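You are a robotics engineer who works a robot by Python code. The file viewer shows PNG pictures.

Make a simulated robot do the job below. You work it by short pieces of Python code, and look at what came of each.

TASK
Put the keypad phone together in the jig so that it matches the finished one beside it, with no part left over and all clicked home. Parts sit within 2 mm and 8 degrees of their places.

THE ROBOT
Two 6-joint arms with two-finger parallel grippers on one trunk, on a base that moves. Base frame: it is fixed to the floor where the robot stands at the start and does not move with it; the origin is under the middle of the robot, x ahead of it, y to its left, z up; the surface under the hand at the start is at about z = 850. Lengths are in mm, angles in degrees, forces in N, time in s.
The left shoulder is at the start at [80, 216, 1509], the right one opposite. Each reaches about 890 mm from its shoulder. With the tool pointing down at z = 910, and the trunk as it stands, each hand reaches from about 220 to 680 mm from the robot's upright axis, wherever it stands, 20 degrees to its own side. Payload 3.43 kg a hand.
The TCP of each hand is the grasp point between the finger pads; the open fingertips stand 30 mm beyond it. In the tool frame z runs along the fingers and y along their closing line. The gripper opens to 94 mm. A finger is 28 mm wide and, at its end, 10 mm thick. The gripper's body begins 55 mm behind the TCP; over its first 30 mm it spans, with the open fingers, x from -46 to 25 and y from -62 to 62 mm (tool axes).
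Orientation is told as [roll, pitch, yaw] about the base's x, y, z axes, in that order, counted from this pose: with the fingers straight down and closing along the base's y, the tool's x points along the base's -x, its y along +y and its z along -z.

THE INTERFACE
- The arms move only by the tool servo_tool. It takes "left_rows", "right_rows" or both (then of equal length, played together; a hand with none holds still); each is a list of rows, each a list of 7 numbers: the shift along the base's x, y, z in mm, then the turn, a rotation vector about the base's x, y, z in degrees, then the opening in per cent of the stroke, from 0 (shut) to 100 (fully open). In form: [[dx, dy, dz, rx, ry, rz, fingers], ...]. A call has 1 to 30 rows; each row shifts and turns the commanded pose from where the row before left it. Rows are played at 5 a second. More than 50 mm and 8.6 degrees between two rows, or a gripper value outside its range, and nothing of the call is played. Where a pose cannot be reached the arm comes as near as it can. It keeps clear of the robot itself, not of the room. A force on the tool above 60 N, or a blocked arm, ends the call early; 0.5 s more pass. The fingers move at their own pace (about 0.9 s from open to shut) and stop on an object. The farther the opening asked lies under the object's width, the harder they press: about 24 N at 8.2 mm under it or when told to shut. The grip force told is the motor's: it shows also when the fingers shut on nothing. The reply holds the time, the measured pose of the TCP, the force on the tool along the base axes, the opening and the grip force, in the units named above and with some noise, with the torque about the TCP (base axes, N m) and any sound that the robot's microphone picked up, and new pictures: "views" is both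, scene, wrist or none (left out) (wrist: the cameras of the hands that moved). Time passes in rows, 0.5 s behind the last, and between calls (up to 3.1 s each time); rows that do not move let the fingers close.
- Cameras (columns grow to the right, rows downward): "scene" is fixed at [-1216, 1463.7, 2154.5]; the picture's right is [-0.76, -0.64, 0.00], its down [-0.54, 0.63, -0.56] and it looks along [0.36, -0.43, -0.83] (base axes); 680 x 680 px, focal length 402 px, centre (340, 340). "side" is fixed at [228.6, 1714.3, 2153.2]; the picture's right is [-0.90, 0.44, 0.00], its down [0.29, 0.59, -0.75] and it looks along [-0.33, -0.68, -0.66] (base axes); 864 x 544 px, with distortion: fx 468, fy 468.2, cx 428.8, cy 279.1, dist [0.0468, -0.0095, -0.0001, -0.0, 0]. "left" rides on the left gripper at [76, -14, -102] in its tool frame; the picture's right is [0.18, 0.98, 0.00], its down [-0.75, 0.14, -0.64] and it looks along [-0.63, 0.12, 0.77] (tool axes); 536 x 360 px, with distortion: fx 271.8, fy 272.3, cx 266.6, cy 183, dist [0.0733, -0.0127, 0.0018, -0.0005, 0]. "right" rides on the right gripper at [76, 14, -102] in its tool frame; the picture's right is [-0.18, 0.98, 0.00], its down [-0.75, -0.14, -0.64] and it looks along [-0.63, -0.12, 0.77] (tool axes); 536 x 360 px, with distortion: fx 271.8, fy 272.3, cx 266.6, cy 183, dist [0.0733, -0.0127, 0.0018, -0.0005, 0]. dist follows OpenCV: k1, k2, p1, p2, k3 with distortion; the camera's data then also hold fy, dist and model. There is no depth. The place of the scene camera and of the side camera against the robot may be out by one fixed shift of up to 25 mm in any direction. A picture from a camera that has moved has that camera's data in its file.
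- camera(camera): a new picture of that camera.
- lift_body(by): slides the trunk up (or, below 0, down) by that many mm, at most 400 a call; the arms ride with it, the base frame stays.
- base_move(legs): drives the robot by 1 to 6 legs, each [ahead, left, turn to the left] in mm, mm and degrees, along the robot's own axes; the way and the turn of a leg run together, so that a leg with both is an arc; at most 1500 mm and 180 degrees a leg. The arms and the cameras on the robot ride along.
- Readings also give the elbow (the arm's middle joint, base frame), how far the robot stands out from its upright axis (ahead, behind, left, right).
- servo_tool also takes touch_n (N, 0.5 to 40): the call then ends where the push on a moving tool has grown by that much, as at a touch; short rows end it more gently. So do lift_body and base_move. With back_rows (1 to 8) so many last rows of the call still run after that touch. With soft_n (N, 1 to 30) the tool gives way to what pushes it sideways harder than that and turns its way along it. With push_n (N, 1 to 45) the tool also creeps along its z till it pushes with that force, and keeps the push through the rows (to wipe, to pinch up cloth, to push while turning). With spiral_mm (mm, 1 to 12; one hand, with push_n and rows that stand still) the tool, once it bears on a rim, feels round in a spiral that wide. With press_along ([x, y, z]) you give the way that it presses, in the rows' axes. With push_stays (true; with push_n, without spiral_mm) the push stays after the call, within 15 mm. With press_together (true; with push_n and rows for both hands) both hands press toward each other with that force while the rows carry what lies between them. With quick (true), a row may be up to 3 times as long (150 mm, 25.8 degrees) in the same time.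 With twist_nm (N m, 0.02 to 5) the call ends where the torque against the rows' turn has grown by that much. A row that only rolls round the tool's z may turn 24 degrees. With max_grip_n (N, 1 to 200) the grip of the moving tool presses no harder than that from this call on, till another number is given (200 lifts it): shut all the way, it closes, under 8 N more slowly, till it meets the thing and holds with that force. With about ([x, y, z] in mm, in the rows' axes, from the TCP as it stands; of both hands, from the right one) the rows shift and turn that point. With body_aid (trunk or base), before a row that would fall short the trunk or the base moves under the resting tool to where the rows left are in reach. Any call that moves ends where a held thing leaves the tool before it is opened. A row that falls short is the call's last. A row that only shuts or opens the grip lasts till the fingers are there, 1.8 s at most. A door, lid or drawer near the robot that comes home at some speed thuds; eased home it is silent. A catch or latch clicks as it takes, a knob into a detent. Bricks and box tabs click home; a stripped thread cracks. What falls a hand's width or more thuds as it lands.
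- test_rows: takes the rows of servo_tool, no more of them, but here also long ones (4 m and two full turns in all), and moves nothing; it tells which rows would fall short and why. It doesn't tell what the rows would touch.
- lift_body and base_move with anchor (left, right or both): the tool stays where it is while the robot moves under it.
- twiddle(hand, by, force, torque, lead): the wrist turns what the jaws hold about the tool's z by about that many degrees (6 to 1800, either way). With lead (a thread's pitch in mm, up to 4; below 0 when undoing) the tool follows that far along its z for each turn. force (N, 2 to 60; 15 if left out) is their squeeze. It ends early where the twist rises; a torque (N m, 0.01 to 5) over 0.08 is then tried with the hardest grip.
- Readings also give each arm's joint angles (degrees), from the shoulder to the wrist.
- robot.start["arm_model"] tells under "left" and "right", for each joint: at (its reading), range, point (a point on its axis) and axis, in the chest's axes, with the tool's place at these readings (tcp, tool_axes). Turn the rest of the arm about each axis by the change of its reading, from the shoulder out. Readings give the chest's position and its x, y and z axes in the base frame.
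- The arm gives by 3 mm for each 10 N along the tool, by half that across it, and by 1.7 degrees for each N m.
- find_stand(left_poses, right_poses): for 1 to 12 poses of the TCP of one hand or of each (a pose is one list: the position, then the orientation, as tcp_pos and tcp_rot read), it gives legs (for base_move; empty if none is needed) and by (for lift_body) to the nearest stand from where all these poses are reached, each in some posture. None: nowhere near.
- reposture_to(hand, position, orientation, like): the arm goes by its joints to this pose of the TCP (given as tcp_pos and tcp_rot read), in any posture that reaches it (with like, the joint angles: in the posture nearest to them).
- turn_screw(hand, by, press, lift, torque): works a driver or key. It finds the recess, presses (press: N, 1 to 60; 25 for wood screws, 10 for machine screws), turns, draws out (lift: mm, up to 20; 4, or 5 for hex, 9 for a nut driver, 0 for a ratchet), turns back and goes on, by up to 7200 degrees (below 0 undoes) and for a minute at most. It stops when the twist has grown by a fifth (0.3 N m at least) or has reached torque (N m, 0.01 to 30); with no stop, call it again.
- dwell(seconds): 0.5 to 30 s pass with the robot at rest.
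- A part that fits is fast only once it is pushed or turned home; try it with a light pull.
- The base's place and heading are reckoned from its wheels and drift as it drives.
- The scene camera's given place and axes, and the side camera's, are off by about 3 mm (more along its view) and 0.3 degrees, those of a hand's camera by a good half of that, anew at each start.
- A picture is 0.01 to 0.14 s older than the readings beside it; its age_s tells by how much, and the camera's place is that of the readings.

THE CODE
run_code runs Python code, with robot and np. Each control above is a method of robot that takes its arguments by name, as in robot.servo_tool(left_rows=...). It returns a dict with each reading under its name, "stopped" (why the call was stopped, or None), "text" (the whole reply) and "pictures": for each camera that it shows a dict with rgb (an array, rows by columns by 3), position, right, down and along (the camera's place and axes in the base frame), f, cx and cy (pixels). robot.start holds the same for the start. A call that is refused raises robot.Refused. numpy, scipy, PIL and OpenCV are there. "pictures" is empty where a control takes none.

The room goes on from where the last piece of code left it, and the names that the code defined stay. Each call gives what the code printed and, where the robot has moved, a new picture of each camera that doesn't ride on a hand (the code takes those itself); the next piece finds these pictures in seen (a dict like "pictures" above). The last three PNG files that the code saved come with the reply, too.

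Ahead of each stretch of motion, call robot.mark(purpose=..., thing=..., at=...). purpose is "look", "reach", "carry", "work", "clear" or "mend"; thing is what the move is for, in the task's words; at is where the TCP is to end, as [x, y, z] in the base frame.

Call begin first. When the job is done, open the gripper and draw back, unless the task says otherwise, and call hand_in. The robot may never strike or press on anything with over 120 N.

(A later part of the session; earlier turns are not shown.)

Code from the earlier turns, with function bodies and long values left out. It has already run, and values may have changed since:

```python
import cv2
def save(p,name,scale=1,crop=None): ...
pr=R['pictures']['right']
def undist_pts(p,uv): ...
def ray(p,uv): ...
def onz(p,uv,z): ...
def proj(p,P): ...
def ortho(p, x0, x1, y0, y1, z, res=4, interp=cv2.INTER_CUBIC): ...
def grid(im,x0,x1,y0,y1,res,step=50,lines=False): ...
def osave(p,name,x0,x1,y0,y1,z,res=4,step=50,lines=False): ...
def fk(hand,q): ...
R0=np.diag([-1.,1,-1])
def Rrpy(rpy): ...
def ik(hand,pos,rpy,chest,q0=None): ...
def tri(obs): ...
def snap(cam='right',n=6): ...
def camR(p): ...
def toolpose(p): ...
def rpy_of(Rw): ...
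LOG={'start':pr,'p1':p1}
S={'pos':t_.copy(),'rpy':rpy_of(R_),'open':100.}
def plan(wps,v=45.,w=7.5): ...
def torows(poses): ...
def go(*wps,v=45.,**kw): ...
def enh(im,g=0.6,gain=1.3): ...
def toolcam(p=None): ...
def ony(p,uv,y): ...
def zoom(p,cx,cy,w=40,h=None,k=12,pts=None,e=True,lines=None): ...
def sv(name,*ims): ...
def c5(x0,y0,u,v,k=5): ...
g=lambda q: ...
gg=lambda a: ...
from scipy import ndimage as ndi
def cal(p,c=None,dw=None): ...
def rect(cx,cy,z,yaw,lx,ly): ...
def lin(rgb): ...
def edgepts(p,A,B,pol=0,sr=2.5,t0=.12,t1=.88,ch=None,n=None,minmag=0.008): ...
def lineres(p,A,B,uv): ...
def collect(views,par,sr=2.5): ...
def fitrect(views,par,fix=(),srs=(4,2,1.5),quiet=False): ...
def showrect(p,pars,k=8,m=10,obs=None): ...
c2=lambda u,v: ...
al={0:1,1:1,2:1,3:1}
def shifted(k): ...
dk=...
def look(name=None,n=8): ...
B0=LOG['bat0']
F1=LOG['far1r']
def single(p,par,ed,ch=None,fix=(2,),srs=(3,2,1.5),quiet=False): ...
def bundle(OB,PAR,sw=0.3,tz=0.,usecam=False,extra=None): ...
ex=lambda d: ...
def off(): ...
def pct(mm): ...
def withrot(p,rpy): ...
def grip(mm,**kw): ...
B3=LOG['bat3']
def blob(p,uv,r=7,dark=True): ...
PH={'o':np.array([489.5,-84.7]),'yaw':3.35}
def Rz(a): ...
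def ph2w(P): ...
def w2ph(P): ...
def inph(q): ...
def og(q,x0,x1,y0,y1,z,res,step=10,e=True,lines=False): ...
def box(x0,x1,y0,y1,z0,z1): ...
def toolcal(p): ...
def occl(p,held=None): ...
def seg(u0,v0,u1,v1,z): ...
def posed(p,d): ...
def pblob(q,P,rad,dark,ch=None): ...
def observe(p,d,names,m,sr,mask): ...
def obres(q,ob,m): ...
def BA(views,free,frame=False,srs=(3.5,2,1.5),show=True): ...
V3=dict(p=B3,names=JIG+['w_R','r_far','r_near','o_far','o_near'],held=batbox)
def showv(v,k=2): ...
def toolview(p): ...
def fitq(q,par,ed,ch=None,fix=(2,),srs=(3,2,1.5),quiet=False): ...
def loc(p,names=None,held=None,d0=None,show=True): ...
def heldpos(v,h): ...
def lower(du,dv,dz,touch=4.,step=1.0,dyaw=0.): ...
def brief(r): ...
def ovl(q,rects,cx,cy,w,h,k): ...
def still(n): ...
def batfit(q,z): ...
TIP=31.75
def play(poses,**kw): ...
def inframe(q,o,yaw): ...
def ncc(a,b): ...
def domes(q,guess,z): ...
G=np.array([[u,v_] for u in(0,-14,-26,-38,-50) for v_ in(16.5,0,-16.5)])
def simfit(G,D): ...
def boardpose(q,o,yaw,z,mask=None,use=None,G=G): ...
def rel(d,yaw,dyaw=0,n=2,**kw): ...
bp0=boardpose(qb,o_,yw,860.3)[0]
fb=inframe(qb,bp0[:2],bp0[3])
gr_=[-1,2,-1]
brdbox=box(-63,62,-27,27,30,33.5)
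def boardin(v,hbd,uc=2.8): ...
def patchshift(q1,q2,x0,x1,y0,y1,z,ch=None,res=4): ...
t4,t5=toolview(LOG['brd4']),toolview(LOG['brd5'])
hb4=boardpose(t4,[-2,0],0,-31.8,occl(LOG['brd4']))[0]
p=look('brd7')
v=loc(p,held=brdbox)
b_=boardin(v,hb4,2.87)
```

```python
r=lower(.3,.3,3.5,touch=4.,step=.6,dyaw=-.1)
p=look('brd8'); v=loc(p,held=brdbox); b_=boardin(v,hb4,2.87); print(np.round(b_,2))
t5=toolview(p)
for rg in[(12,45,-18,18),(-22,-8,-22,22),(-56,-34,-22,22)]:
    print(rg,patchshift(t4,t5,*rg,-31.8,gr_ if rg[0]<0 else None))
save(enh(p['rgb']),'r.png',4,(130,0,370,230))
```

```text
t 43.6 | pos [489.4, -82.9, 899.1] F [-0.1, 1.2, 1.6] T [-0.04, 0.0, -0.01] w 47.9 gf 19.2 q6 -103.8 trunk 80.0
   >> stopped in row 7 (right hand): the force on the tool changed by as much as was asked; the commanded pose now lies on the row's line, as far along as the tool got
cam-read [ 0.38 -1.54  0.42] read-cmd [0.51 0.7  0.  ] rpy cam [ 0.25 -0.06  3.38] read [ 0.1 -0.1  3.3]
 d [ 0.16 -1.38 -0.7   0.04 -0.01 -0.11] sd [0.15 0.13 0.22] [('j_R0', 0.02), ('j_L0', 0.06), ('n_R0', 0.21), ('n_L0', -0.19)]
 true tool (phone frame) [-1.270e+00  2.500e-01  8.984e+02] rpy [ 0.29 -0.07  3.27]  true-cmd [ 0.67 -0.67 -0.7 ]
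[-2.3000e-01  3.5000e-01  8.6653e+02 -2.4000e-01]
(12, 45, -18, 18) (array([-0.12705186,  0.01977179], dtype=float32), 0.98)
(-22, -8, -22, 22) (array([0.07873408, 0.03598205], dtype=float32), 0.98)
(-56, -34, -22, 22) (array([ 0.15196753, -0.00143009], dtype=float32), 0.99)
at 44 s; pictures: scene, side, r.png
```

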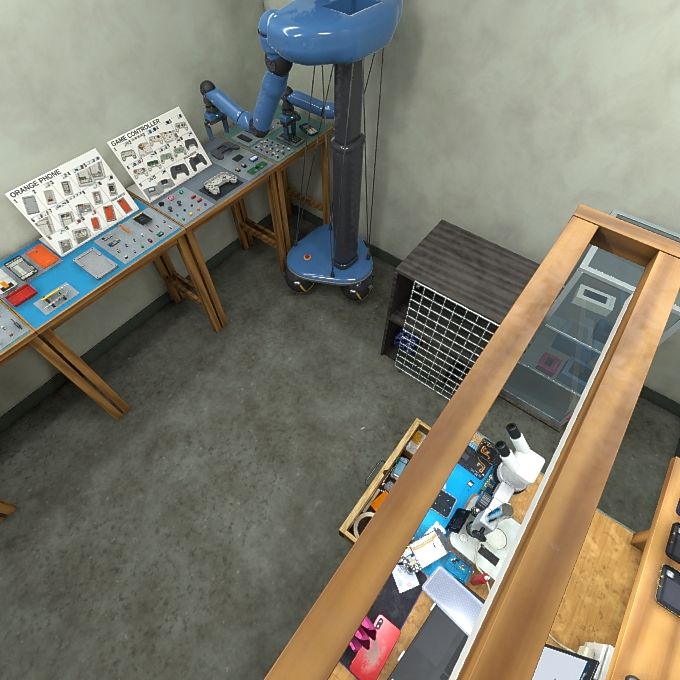

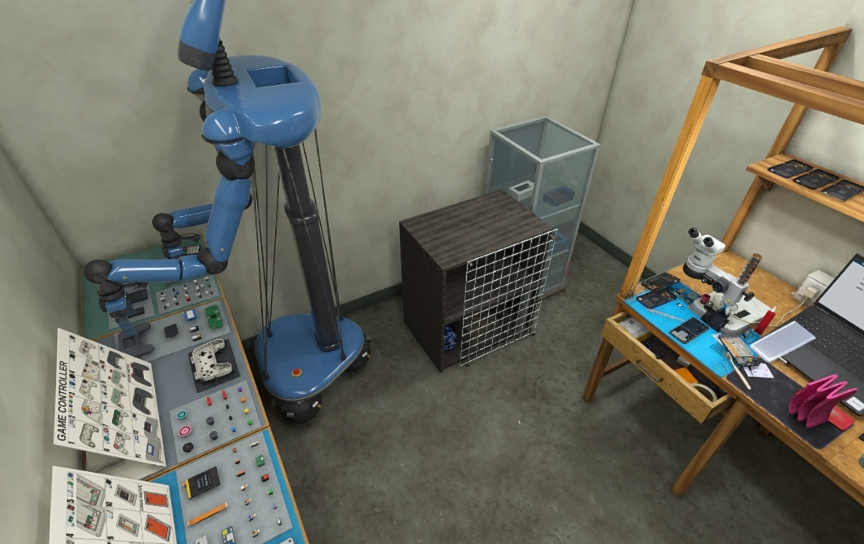

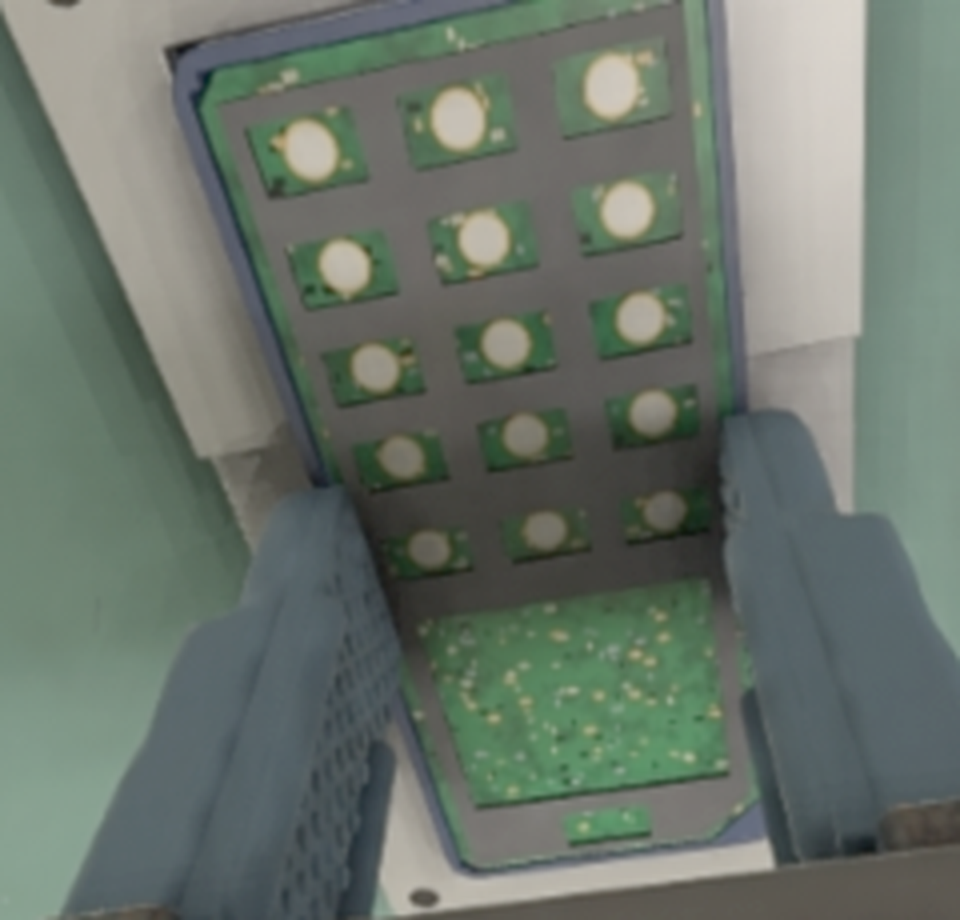

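```python
robot.mark(purpose='clear',thing='board',at=[490,-84.5,903])
c=S['pos']; rp=S['rpy']
r=play([(c+[0,0,.3],rp,pct(53)),(c+[0,0,.5],rp,pct(53)),(c+[0,0,.8],rp,pct(53)),(c+[.5,0,3],rp,pct(53)),(c+[1,0,4.5],rp,pct(53)),(c+[1,0,4.5],rp,pct(24))])
p=look('brd9'); v=loc(p); q=inph(v['q'])
bpp=boardpose(q,[-2.9,0],0,865.6,occl(p)); print(bpp)
save(enh(p['rgb']),'r.png',4,(130,0,370,230))
```

```text
t 45.9 | pos [491.7, -83.8, 902.1] F [0.5, 0.0, 0.2] T [-0.01, -0.01, 0.04] w 24.1 gf 0.0 q6 -104.5 trunk 80.0
cam-read [-1.68 -0.9   1.54] read-cmd [ 1.81 -0.2  -1.5 ] rpy cam [0.07 0.04 3.36] read [0.1 0.  3.3]
 d [-0.94 -1.11 -0.22  0.03  0.02 -0.13] sd [0.16 0.14 0.22] [('j_R0', -0.02), ('j_L0', 0.02), ('n_R0', 0.21), ('n_L0', -0.17)]
 true tool (phone frame) [-1.1000e-01 -4.6000e-01  9.0188e+02] rpy [0.1  0.05 3.23]  true-cmd [ 0.87 -1.31 -1.72]
(array([-2.83090420e+00, -4.18690995e-01,  8.65326716e+02, -1.97718470e-01]), 12, 0.111)
at 46 s; pictures: scene, side, r.png
```

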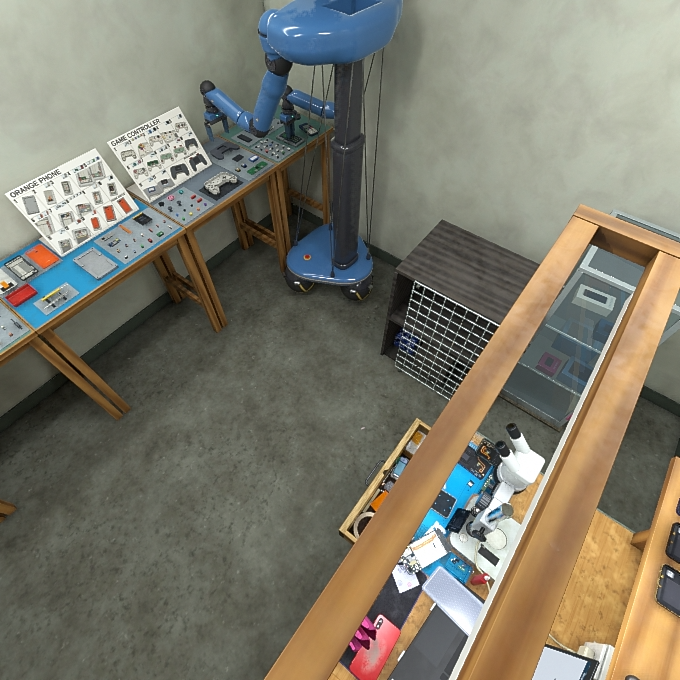

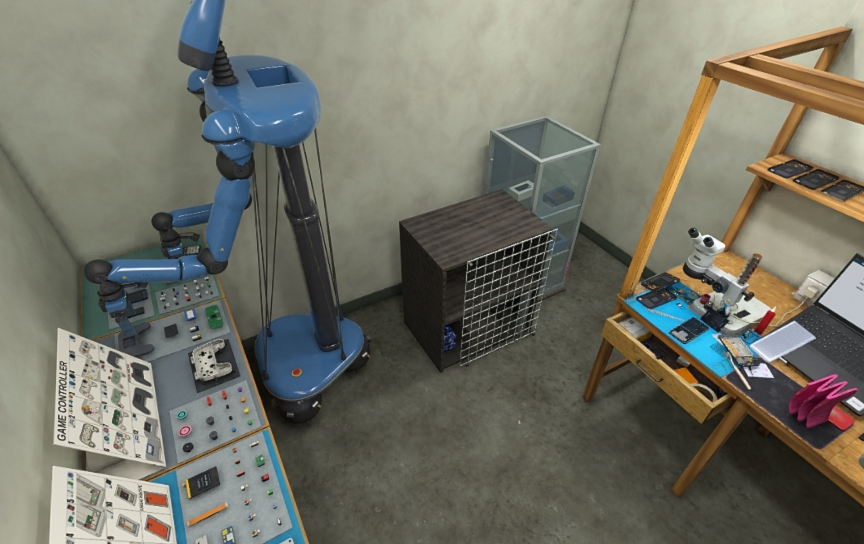

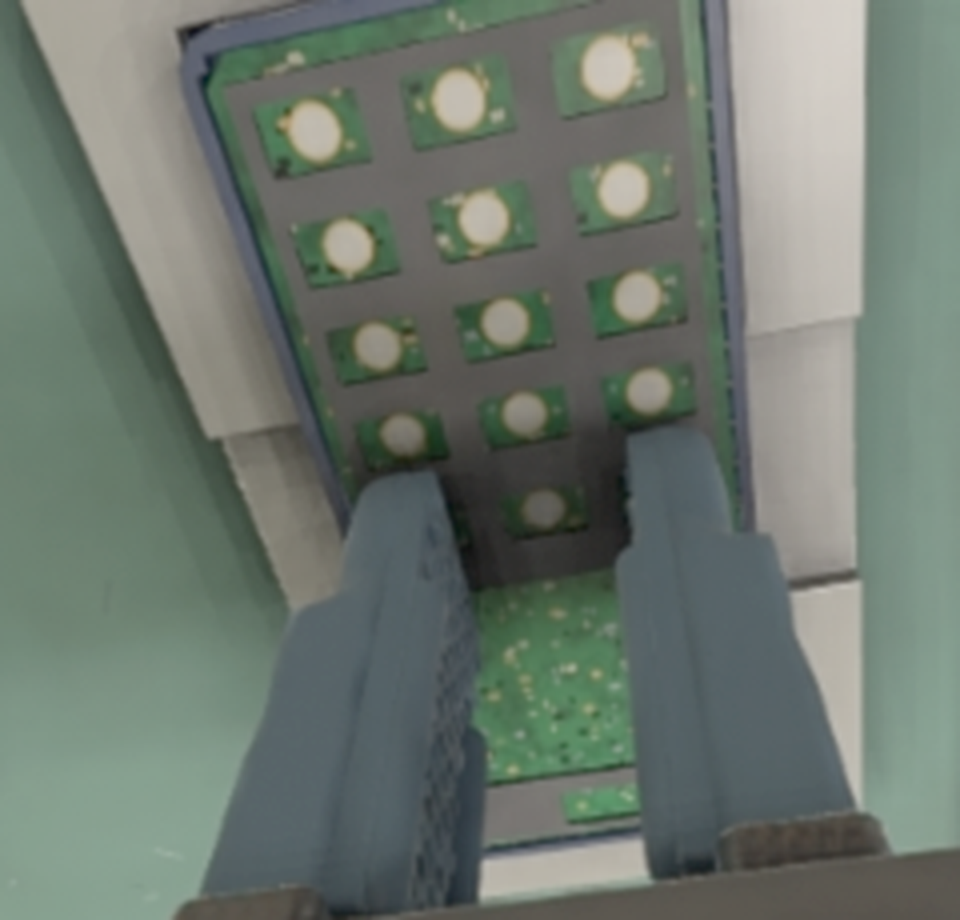

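```python
robot.mark(purpose='work',thing='board',at=[491,-84.5,898.5])
c=S['pos']; rp=S['rpy']; o=S['open']
r=play([(c+[0,0,-z],rp,o) for z in(1.5,3,4.5,6,7.5,9,10.5,12,13)],touch_n=22)
p=look('brd10'); v=loc(p); q=inph(v['q'])
bpp=boardpose(q,[-2.9,0],0,865.4,occl(p)); print(bpp)
```

```text
t 48.5 | pos [492.8, -84.2, 899.4] F [1.0, 0.6, 2.2] T [0.03, -0.01, 0.03] w 23.8 gf 0.1 q6 -103.9 trunk 80.0
   >> heard: snap | stopped in row 9 (right hand): the force on the tool changed by as much as was asked; the commanded pose now lies on the row's line, as far along as the tool got
cam-read [-0.64 -0.62  0.34] read-cmd [ 2.91 -0.6   0.  ] rpy cam [ 0.13 -0.05  3.34] read [ 0.1 -0.1  3.3]
 d [-0.04  0.16 -0.68  0.05 -0.01 -0.09] sd [0.15 0.13 0.22] [('j_R0', 0.02), ('j_L0', 0.06), ('n_R0', 0.17), ('n_L0', -0.13)]
 true tool (phone frame) [1.9400e+00 3.0000e-01 8.9872e+02] rpy [ 0.17 -0.06  3.25]  true-cmd [ 2.87 -0.43 -0.68]
(array([-2.65655157e+00, -5.18385933e-01,  8.65505552e+02, -2.68482647e-01]), 13, 0.099)
at 48 s; pictures: scene, side
```

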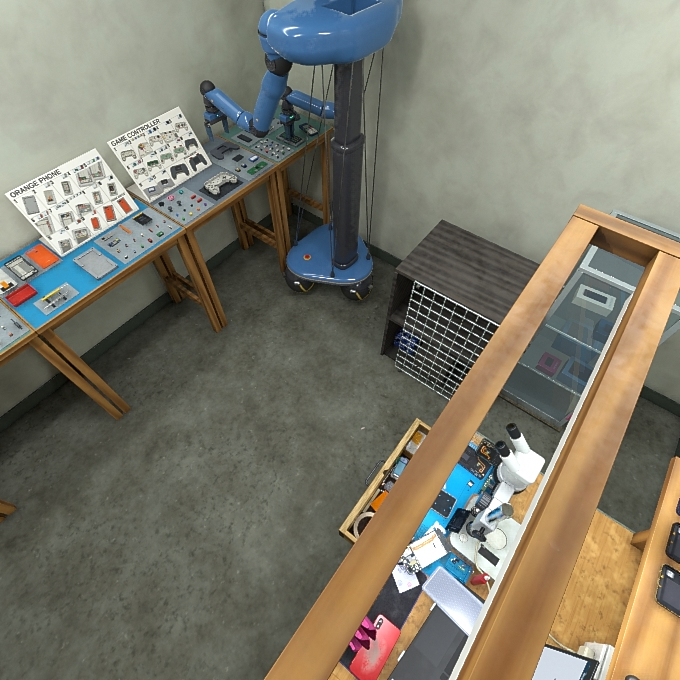

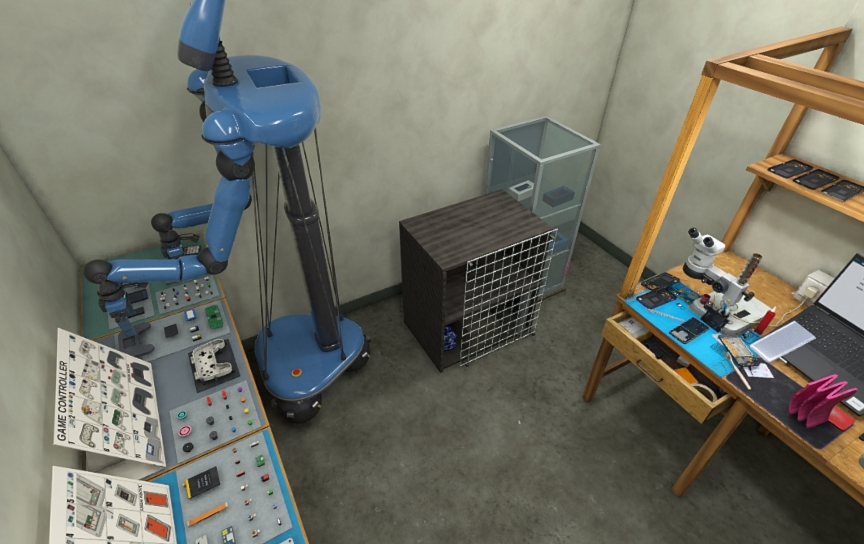

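```python
q3=posed(B3,V3['d'])
sv('a.png',zoom(B3,20,160,50,50,10),zoom(B0,392,100,100,100,5))
sv('b.png',zoom(F1,170,86,40,30,14),zoom(pr,340,94,30,24,17))
sv('c.png',zoom(LOG['brd0'],12,120,40,50,10),zoom(F1,210,165,70,60,10))
print(q3['position'],cal(B0)['position'],cal(LOG['brd0'])['position'])
```

```text
[ 471.51308283 -161.67207154 1008.87022057] [ 724.85408951 -155.42088658 1006.25719043] [ 616.5821243    94.62676683 1011.13264477]
at 48 s; pictures: a.png, b.png, c.png
```

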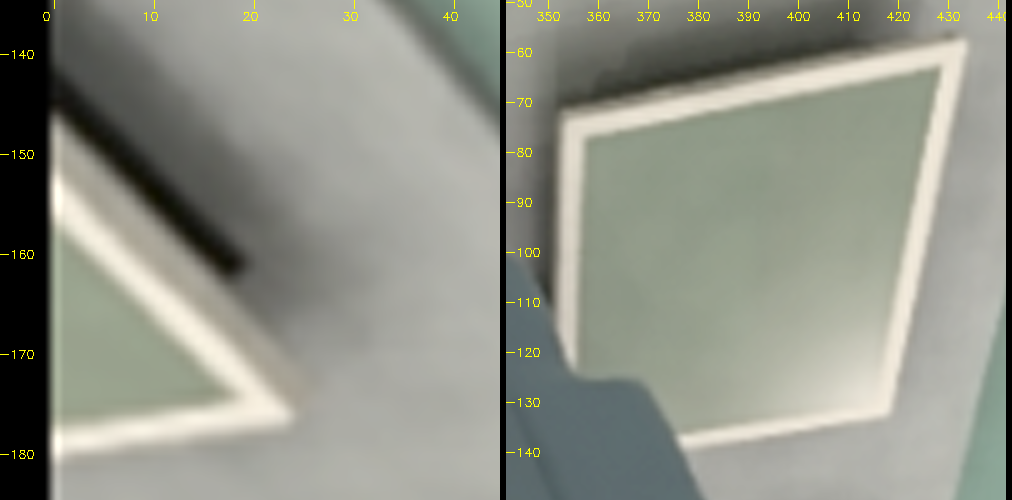

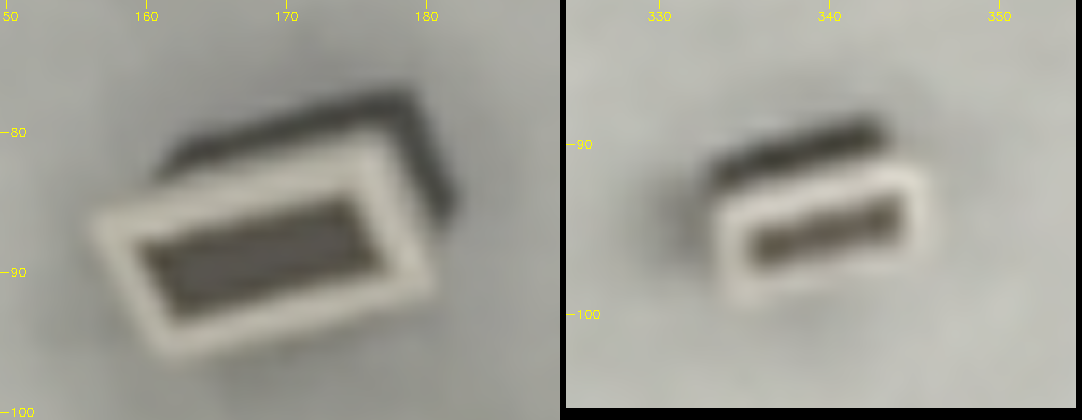

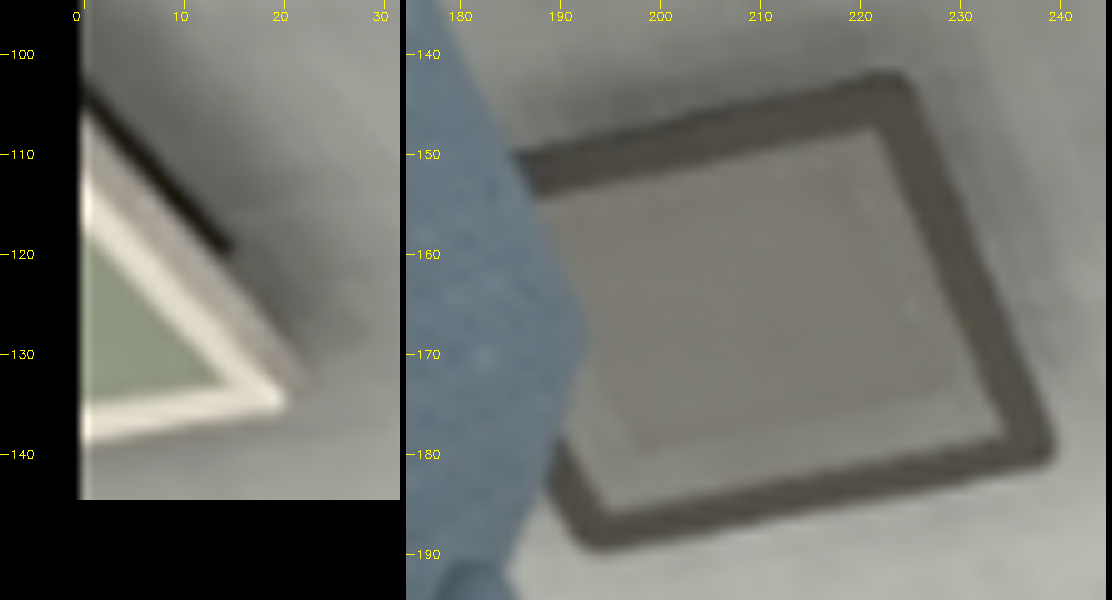

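```python
X=np.array([648.,-65,862.5]); print(proj(q3,[X,X-[0,0,1]]))
def go(*wps,v=45.,**kw):
    ps=plan(list(wps),v); 
    # the opening changes in one step, at the first row of the leg that asks for it (small steps would go by way of a wider one)
    P=[S['pos']]+[np.array(a[0],float) for a in wps]; O=[a[2] for a in wps]; out=[]; k=0
    for a,b,o in ps:
        while k<len(wps)-1 and np.linalg.norm(a-P[k])+np.linalg.norm(a-P[k+1])>np.linalg.norm(P[k+1]-P[k])+1e-6: k+=1
        out.append((a,b,O[k]))
    return play(out,**kw)
robot.mark(purpose='reach',thing='display',at=[667,-84,892])
S['pos'][0]+=2.0
c=S['pos']
go((c+[3,0,12],[0,0,3.35],S['open']),(c+[30,0,19],[0,0,3.35],pct(50)),([650,-84,912],[0,0,3.35],pct(50)),([666,-84,900],[0,0,3.35],pct(50)))
p=look('dis0'); save(p,'r.png',2)
q=cal(p); dp,_=fitq(q,[667,-84,862.3,3.3,34,38],dk,srs=(4,2,1.5))
do,_=fitq(q,dp+[0,0,0,0,4.2,4.2],al,srs=(1.5,1.2))
```

```text
[[ 19.6933071  177.06902664]
 [ 20.77404226 176.11989352]]
t 50.1 | pos [664.7, -84.1, 898.7] F [-1.4, -0.4, 0.3] T [-0.03, 0.03, -0.02] w 49.8 gf 0.0 q6 -95.7 trunk 80.0
cam-read [ 0.36 -0.1  -0.51] read-cmd [-1.3 -0.1 -1.3] rpy cam [0.1  0.07 3.39] read [0.1 0.  3.3]
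[665.81 -84.42 862.3    3.38  33.83  37.93]  res [(0, 26, -0.02), (1, 31, -0.0), (2, 27, 0.01), (3, 36, -0.02)]
[665.64 -84.44 862.3    3.41  37.9   41.95]  res [(0, 30, -0.0), (1, 34, -0.01), (2, 28, -0.01), (3, 19, -0.06)]
at 50 s; pictures: scene, side, r.png
```

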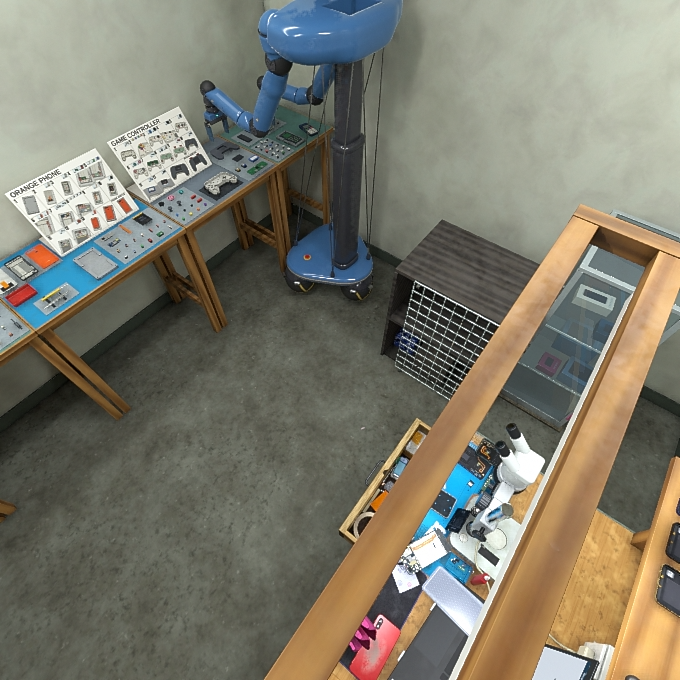

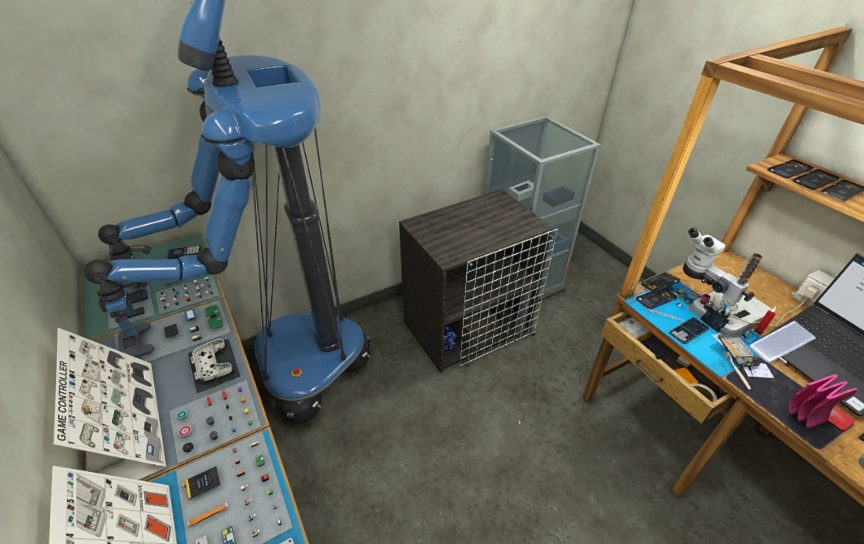

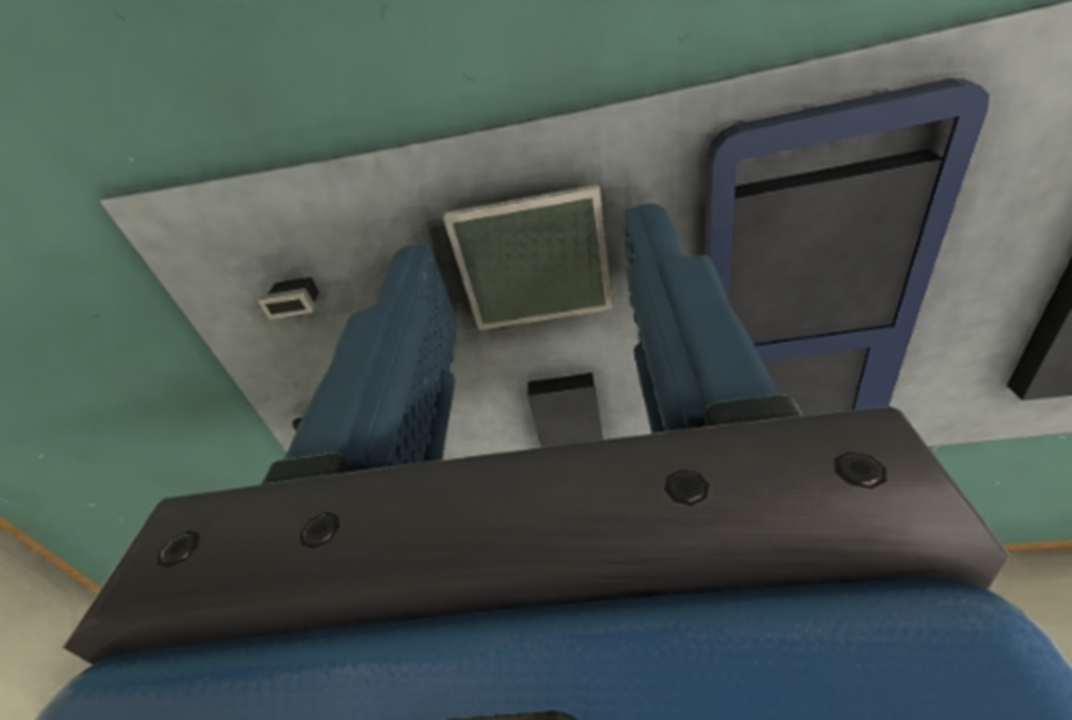

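```python
def scalefit(q,par,ed,dims,ch=None,srs=(3,2,1.5),quiet=False):
    """rect of known size: height from its scale"""
    a,_=fitq(q,par,ed,ch,srs=srs,quiet=True); k=(dims[0]+dims[1])/(a[4]+a[5]); c=q['position']
    a=np.r_[c+(a[:3]-c)*k,a[3],a[4]*k,a[5]*k]
    if not quiet: print('fit',np.round(a,2))
    return a
tv=toolview(p); hd=scalefit(tv,[1,0,-36.6,0,34,38],dk,(33.95,37.95))
rel([hd[0],hd[1],hd[2]+TIP-1.9],S['rpy'][2],n=3)
p=look('dis1'); tv=toolview(p); hd=scalefit(tv,[0,0,-29.9,0,34,38],dk,(33.95,37.95)); print('depth',TIP+hd[2])
```

```text
fit [ 1.260e+00 -4.800e-01 -3.662e+01  2.000e-02  3.390e+01  3.800e+01]
t 51.1 | pos [666.7, -84.0, 892.1] F [-0.2, 1.5, -0.3] T [0.03, 0.0, -0.01] w 49.8 gf 0.1 q6 -94.3 trunk 80.0
cam-read [ 0.21 -0.21  1.13] read-cmd [-0.59  0.4  -1.13] rpy cam [ 0.01 -0.17  3.42] read [ 0.1 -0.1  3.3]
fit [ -0.31   0.17 -29.72   0.09  33.87  38.03]
depth 2.027102722842841
at 51 s; pictures: scene, side
```

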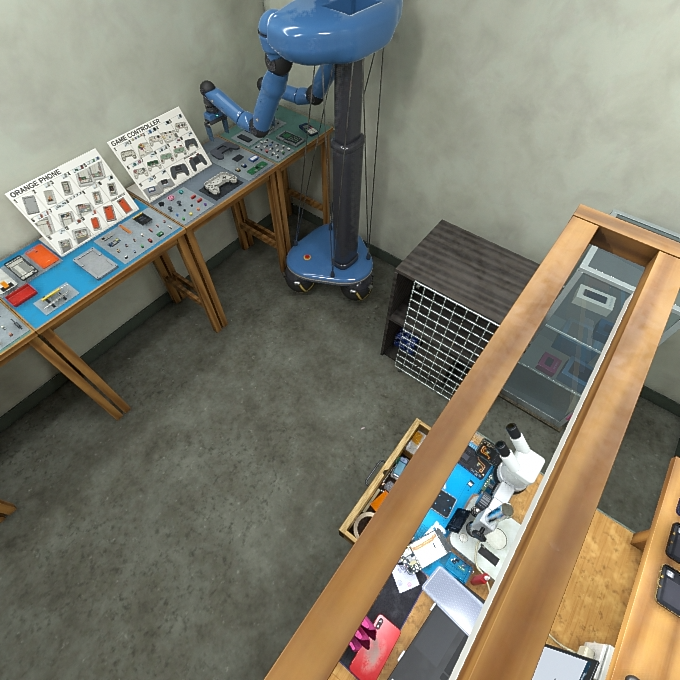

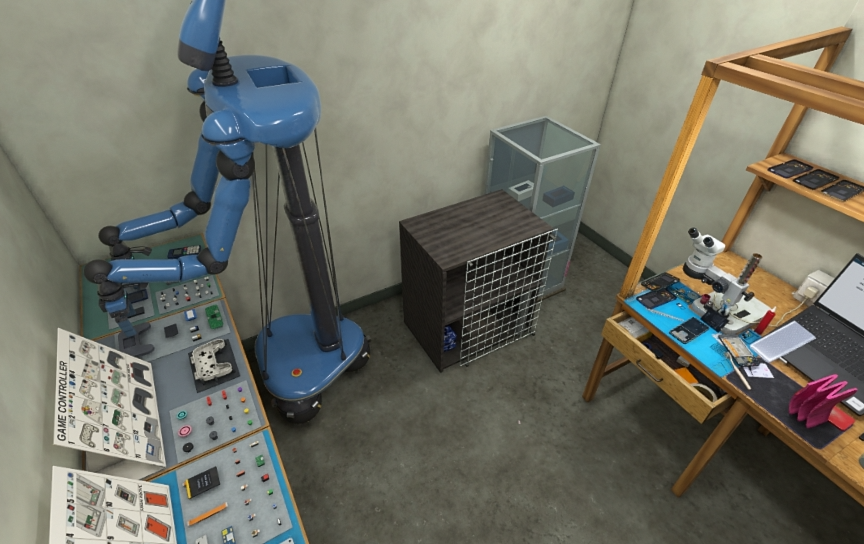

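```python
zl=bp0[2]+1.4
dpk,_=fitq(fb,[30,0,zl,0,38.7,42.7],{0:1,2:1,3:1},gr_,fix=(2,4),srs=(2,1.5))
dpk2,_=fitq(fb,dpk,{1:-1},None,fix=(1,2,3,4,5),srs=(2,1.5))
spk,_=fitq(fb,[56.5,0,zl,0,7.7,14.7],{0:1,2:1,3:1},gr_,fix=(2,3,4),srs=(2,1.5))
spk2,_=fitq(fb,spk,{1:-1},None,fix=(1,2,3,4,5),srs=(2,1.5))
for i in(4,7,10,13):
    k1,_=fitq(fb,[G[i,0],G[i,1],zl,0,7.2,11.7],{0:1,2:1,3:1},gr_,fix=(2,3,4),srs=(1.5,1.2),quiet=True); k2,_=fitq(fb,k1,{1:-1},None,fix=(1,2,3,4,5),srs=(1.5,1.2),quiet=True)
    print('key pocket',i,np.round([k1[0]-3.6-G[i,0],k2[0]+3.6-G[i,0],k1[1],k1[5]],2))
grip(36)
p=look('dis2'); hd=scalefit(toolview(p),[0,0,-29.9,0,34,38],dk,(33.95,37.95))
assert 39<S['r']['right_gripper_width']<43
BO=np.array([-2.75,-.47]); BY=-.23
def bd2ph(u,v_,z=0): return np.r_[BO,z]+Rz(BY)@[u,v_,0]
robot.mark(purpose='carry',thing='display',at=list(map(float,np.round(ph2w(bd2ph(30,0,898.7)),1))))
T=ph2w(bd2ph(30-hd[0],-hd[1],902.8))+[-1,.6,.9]; o=S['open']; c=S['pos']; yw_=PH['yaw']+BY-hd[3]
go((c+[-2,0,11],S['rpy'],o),(c+[-22,0,21],S['rpy'],o),(T+[20,0,10],[0,0,yw_],o),(T,[0,0,yw_],o),v=40)
p=look('dis3'); save(p,'r.png',2)
```

```text
[ 3.0070e+01  1.7000e-01  8.6162e+02 -1.9000e-01  3.8700e+01  4.2330e+01]  res [(0, 23, 0.02), (2, 24, 0.01), (3, 33, -0.05)]
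[ 3.0090e+01  1.7000e-01  8.6162e+02 -1.9000e-01  3.8700e+01  4.2330e+01]  res [(1, 29, 0.02)]
[5.6880e+01 5.0000e-02 8.6162e+02 0.0000e+00 7.7000e+00 1.4410e+01]  res [(0, 3, 0.05), (2, 3, -0.04), (3, 9, 0.02)]
[5.7270e+01 5.0000e-02 8.6162e+02 0.0000e+00 7.7000e+00 1.4410e+01]  res [(1, 3, -0.08)]
key pocket 4 [-3.67  3.81  0.1  11.36]
key pocket 7 [-3.69  3.86 -0.   11.48]
key pocket 10 [-3.7   3.83  0.11 11.25]
key pocket 13 [-3.64  3.8  -0.   11.54]
t 52.2 | pos [666.4, -84.9, 892.5] F [0.2, 0.6, 1.1] T [-0.02, -0.01, 0.01] w 41.1 gf 14.1 q6 -94.5 trunk 80.0
cam-read [-0.57  1.03  0.32] read-cmd [-0.89 -0.5  -0.73] rpy cam [ 0.07 -0.02  3.38] read [ 0.1 -0.1  3.3]
fit [ -0.08  -0.06 -30.52  -0.12  33.89  38.01]
t 53.9 | pos [517.6, -83.2, 904.9] F [-0.2, 0.2, 0.6] T [0.02, 0.0, -0.01] w 41.1 gf 14.0 q6 -104.3 trunk 80.0
cam-read [-0.02 -0.91 -0.52] read-cmd [ 0.44 -0.42  1.2 ] rpy cam [0.09 0.   3.39] read [ 0.1 -0.1  3.3]
at 54 s; pictures: scene, side, r.png
```

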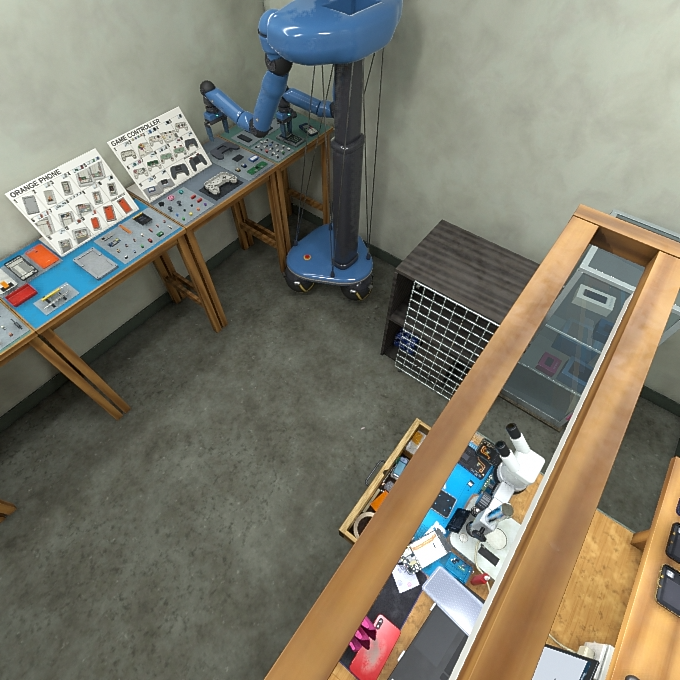

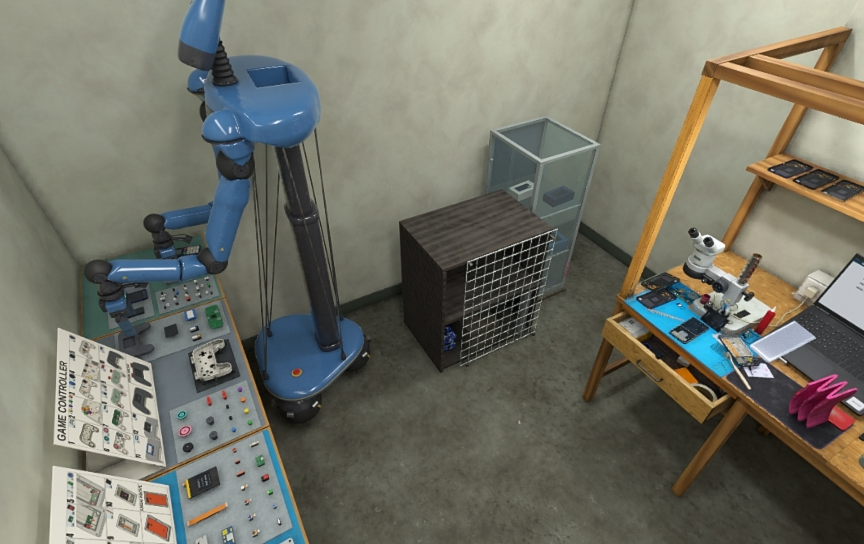

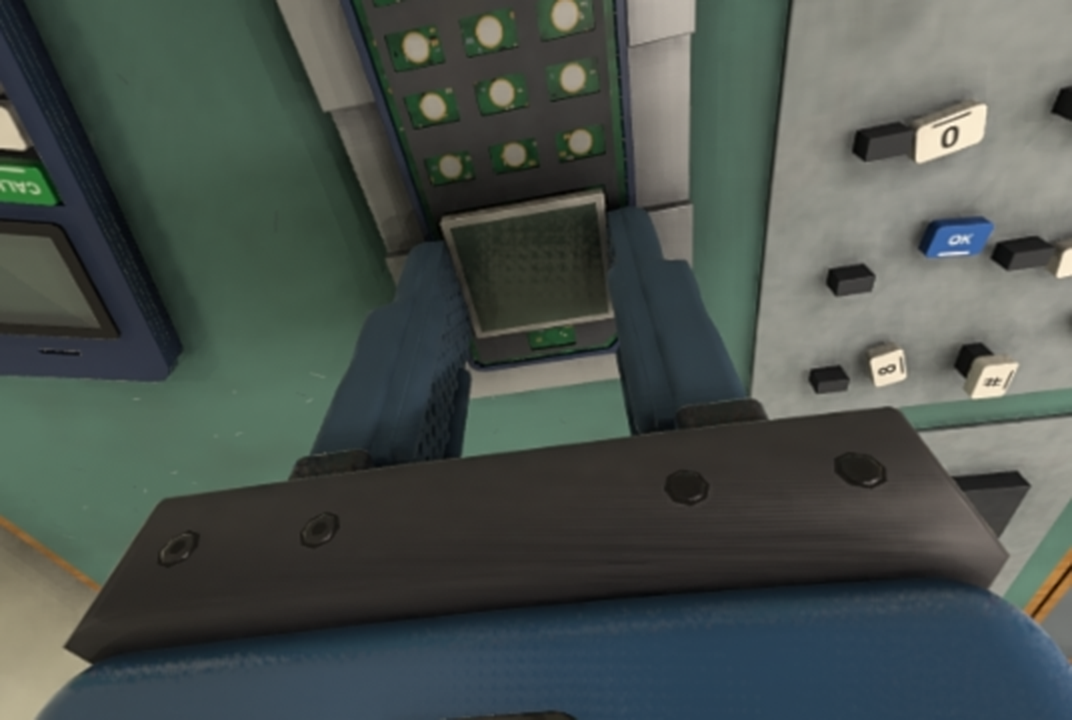

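```python
def seeboard(p,held=None,use=None):
    g0=ph2w(bd2ph(0,0,865.5)); bp,n_,e_=boardpose(cal(p),g0[:2],PH['yaw']+BY,865.5,occl(p,held),use); return bp,n_,e_
def heldon(p,bp,h):
    """held thing (tool view coordinates x,y,z,yaw) in the board's frame"""
    W=p['read']+p['R']@R0@np.array(h[:3]); return np.r_[(W-bp[:3])@Rz(bp[3]),rpy_of(p['R'])[2]+h[3]-bp[3]]
disbox=box(-19.5,19.5,-21,21,30,34)
hd2=scalefit(toolview(p),hd,dk,(33.95,37.95))
bp,n_,e_=seeboard(p,disbox); print(bp,n_,e_,w2ph(bp[:3])); e=heldon(p,bp,hd); print(np.round(e,2))
```

```text
fit [-1.000e-01 -3.000e-02 -3.045e+01 -5.000e-02  3.388e+01  3.802e+01]
[487.75846164 -84.21893775 867.46986168   3.29382842] 8 0.049 [-3.06402021e+00  4.12752606e-01  8.67469862e+02]
[ 2.977e+01 -7.100e-01  6.910e+00 -2.000e-02]
at 54 s; pictures: none, as the robot has not moved
```

```python
r=lower(.25,.6,6.,touch=3.,step=.8)
p=look('dis4'); hd2=scalefit(toolview(p),hd,dk,(33.95,37.95))
bp,n_,e_=seeboard(p,disbox); print(n_,e_); e=heldon(p,bp,hd2); print(np.round(e,2))
save(enh(p['rgb']),'r.png',5,(190,60,350,200))
```

```text
t 55.8 | pos [517.0, -81.2, 901.4] F [-0.1, 0.3, 0.6] T [0.0, 0.0, -0.02] w 41.1 gf 13.7 q6 -103.8 trunk 80.0
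   >> stopped in row 7 (right hand): the force on the tool changed by as much as was asked; the commanded pose now lies on the row's line, as far along as the tool got
cam-read [-0.61  0.05 -0.12] read-cmd [-0.37  0.97  0.  ] rpy cam [0.07 0.   3.47] read [0.1 0.  3.3]
fit [-2.000e-02 -6.000e-02 -3.051e+01  1.000e-02  3.381e+01  3.809e+01]
9 0.063
[29.22  1.14  3.74  0.14]
at 56 s; pictures: scene, side, r.png
```

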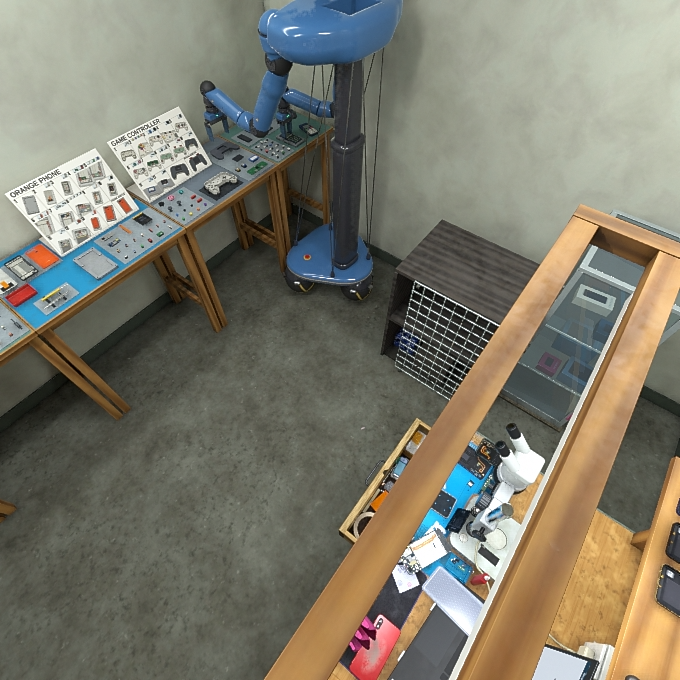

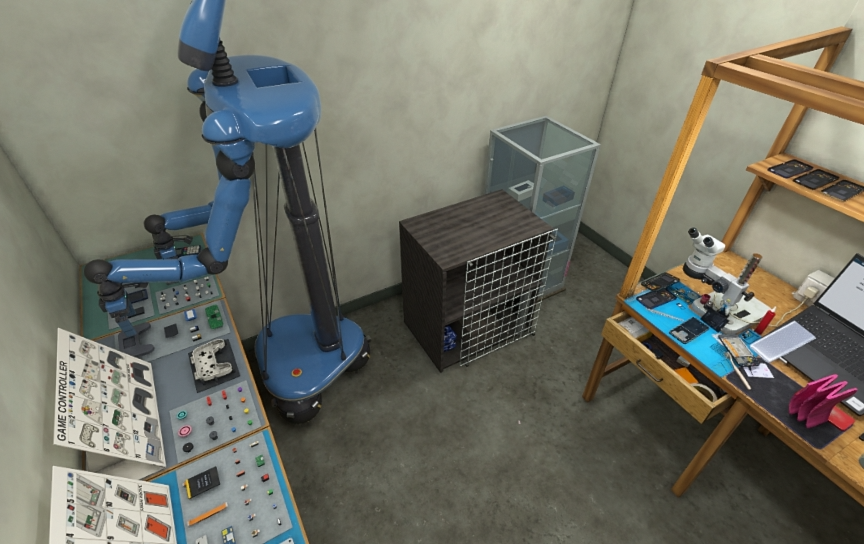

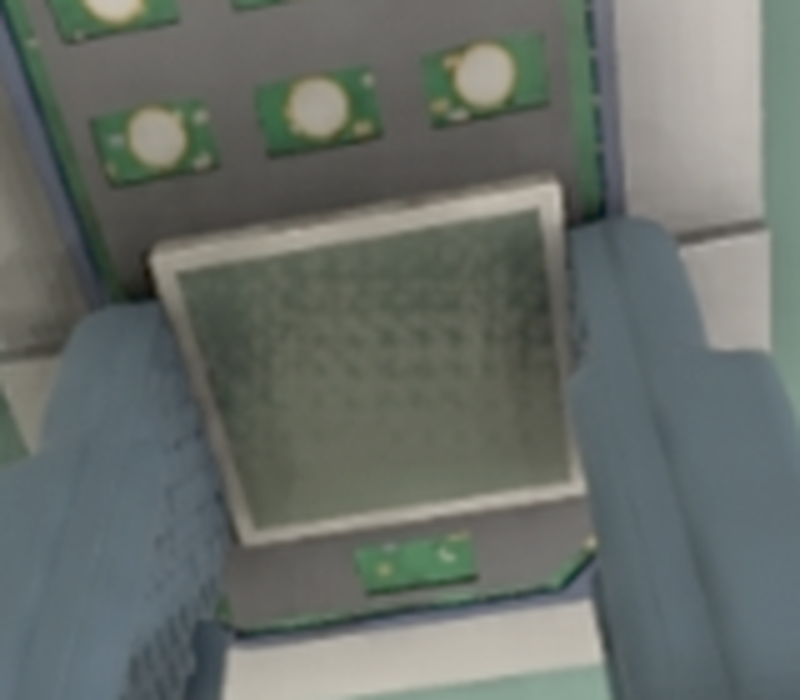

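```python
def slide(du,dv,pre=1.5,hold=2):
    c=S['pos']; d=Rz(PH['yaw'])@np.array([du,dv,0.]); rp=S['rpy']; o=S['open']
    return play([(c+[0,0,-pre*.6],rp,o),(c+d*.5+[0,0,-pre],rp,o),(c+d+[0,0,-pre],rp,o)]+[(c+d+[0,0,-pre],rp,o)]*hold)
slide(.8,-1.0,1.5)
p=look('dis5'); hd2=scalefit(toolview(p),hd,dk,(33.95,37.95))
bp,n_,e_=seeboard(p,disbox); print(n_,e_); e=heldon(p,bp,hd2); print(np.round(e,2))
save(enh(p['rgb']),'r.png',5,(190,60,350,200))
```

```text
t 56.8 | pos [516.8, -82.5, 899.4] F [-0.9, 0.7, 2.5] T [-0.01, 0.1, -0.02] w 41.1 gf 14.2 q6 -103.8 trunk 80.0
cam-read [-0.37 -1.61  0.93] read-cmd [-1.43  0.62 -0.5 ] rpy cam [0.06 0.19 3.3 ] read [0.1 0.1 3.2]
fit [ 8.000e-02 -7.000e-02 -3.062e+01 -1.000e-02  3.375e+01  3.815e+01]
9 0.061
[29.25  0.4   3.34  0.1 ]
at 57 s; pictures: scene, side, r.png
```

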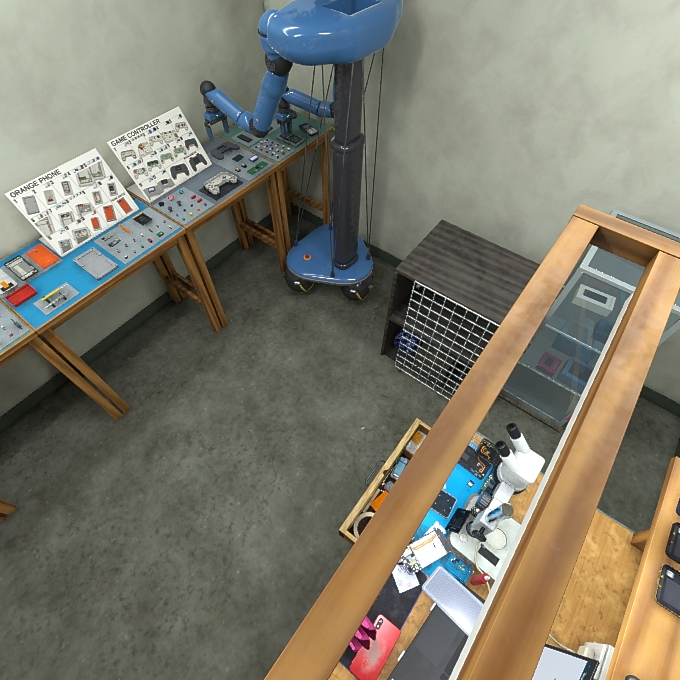

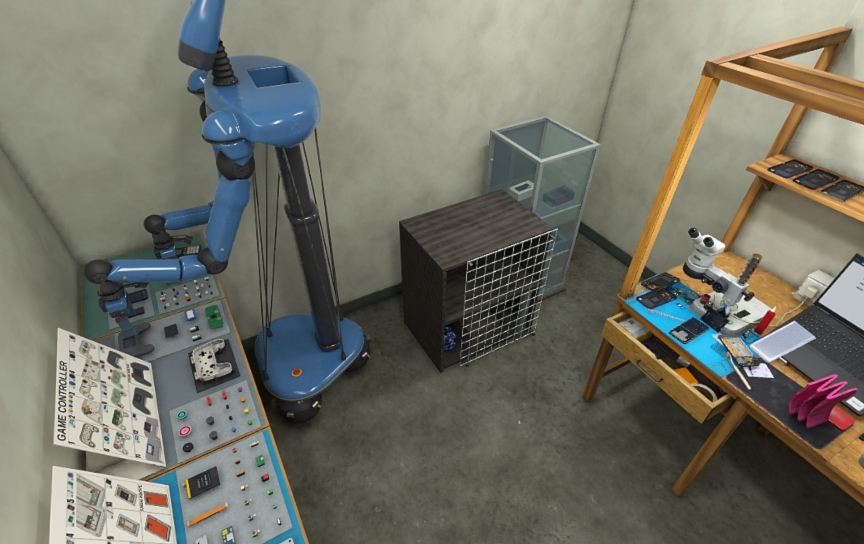

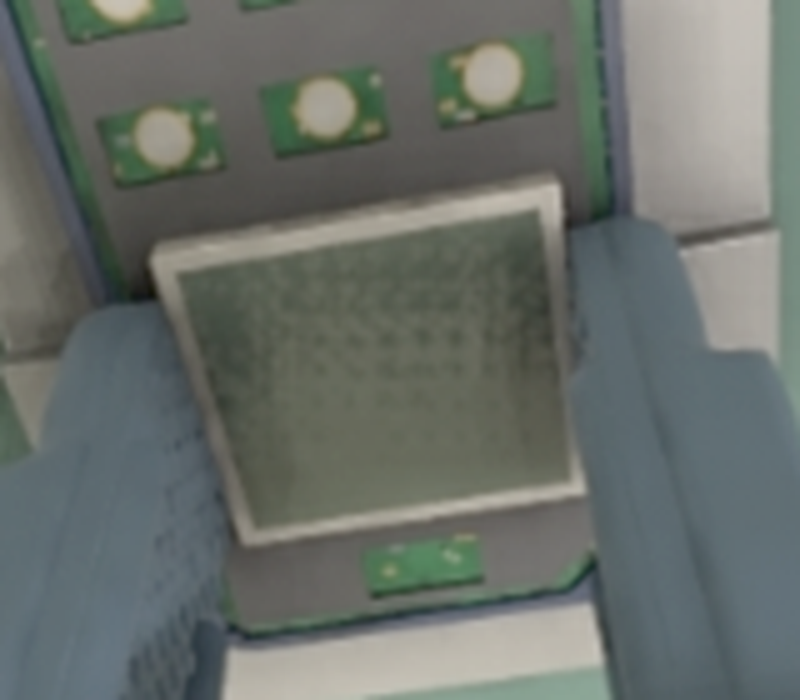

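```python
slide(1.1,-.3,.5)
p=look('dis6'); hd2=scalefit(toolview(p),hd,dk,(33.95,37.95))
bp,n_,e_=seeboard(p,disbox); print(n_,e_); e=heldon(p,bp,hd2); print(np.round(e,2))
save(enh(p['rgb']),'r.png',5,(190,60,350,200))
```

```text
t 57.9 | pos [517.7, -84.8, 899.3] F [0.0, 1.5, 3.1] T [-0.01, 0.01, 0.0] w 41.1 gf 14.2 q6 -103.5 trunk 80.0
cam-read [0.51 0.26 1.01] read-cmd [-1.64 -1.44 -0.1 ] rpy cam [ 0.08 -0.02  3.32] read [ 0.  -0.1  3.1]
fit [ 8.000e-02 -6.000e-02 -3.065e+01  2.000e-02  3.377e+01  3.813e+01]
8 0.065
[30.48 -0.49  2.55  0.09]
at 58 s; pictures: scene, side, r.png
```

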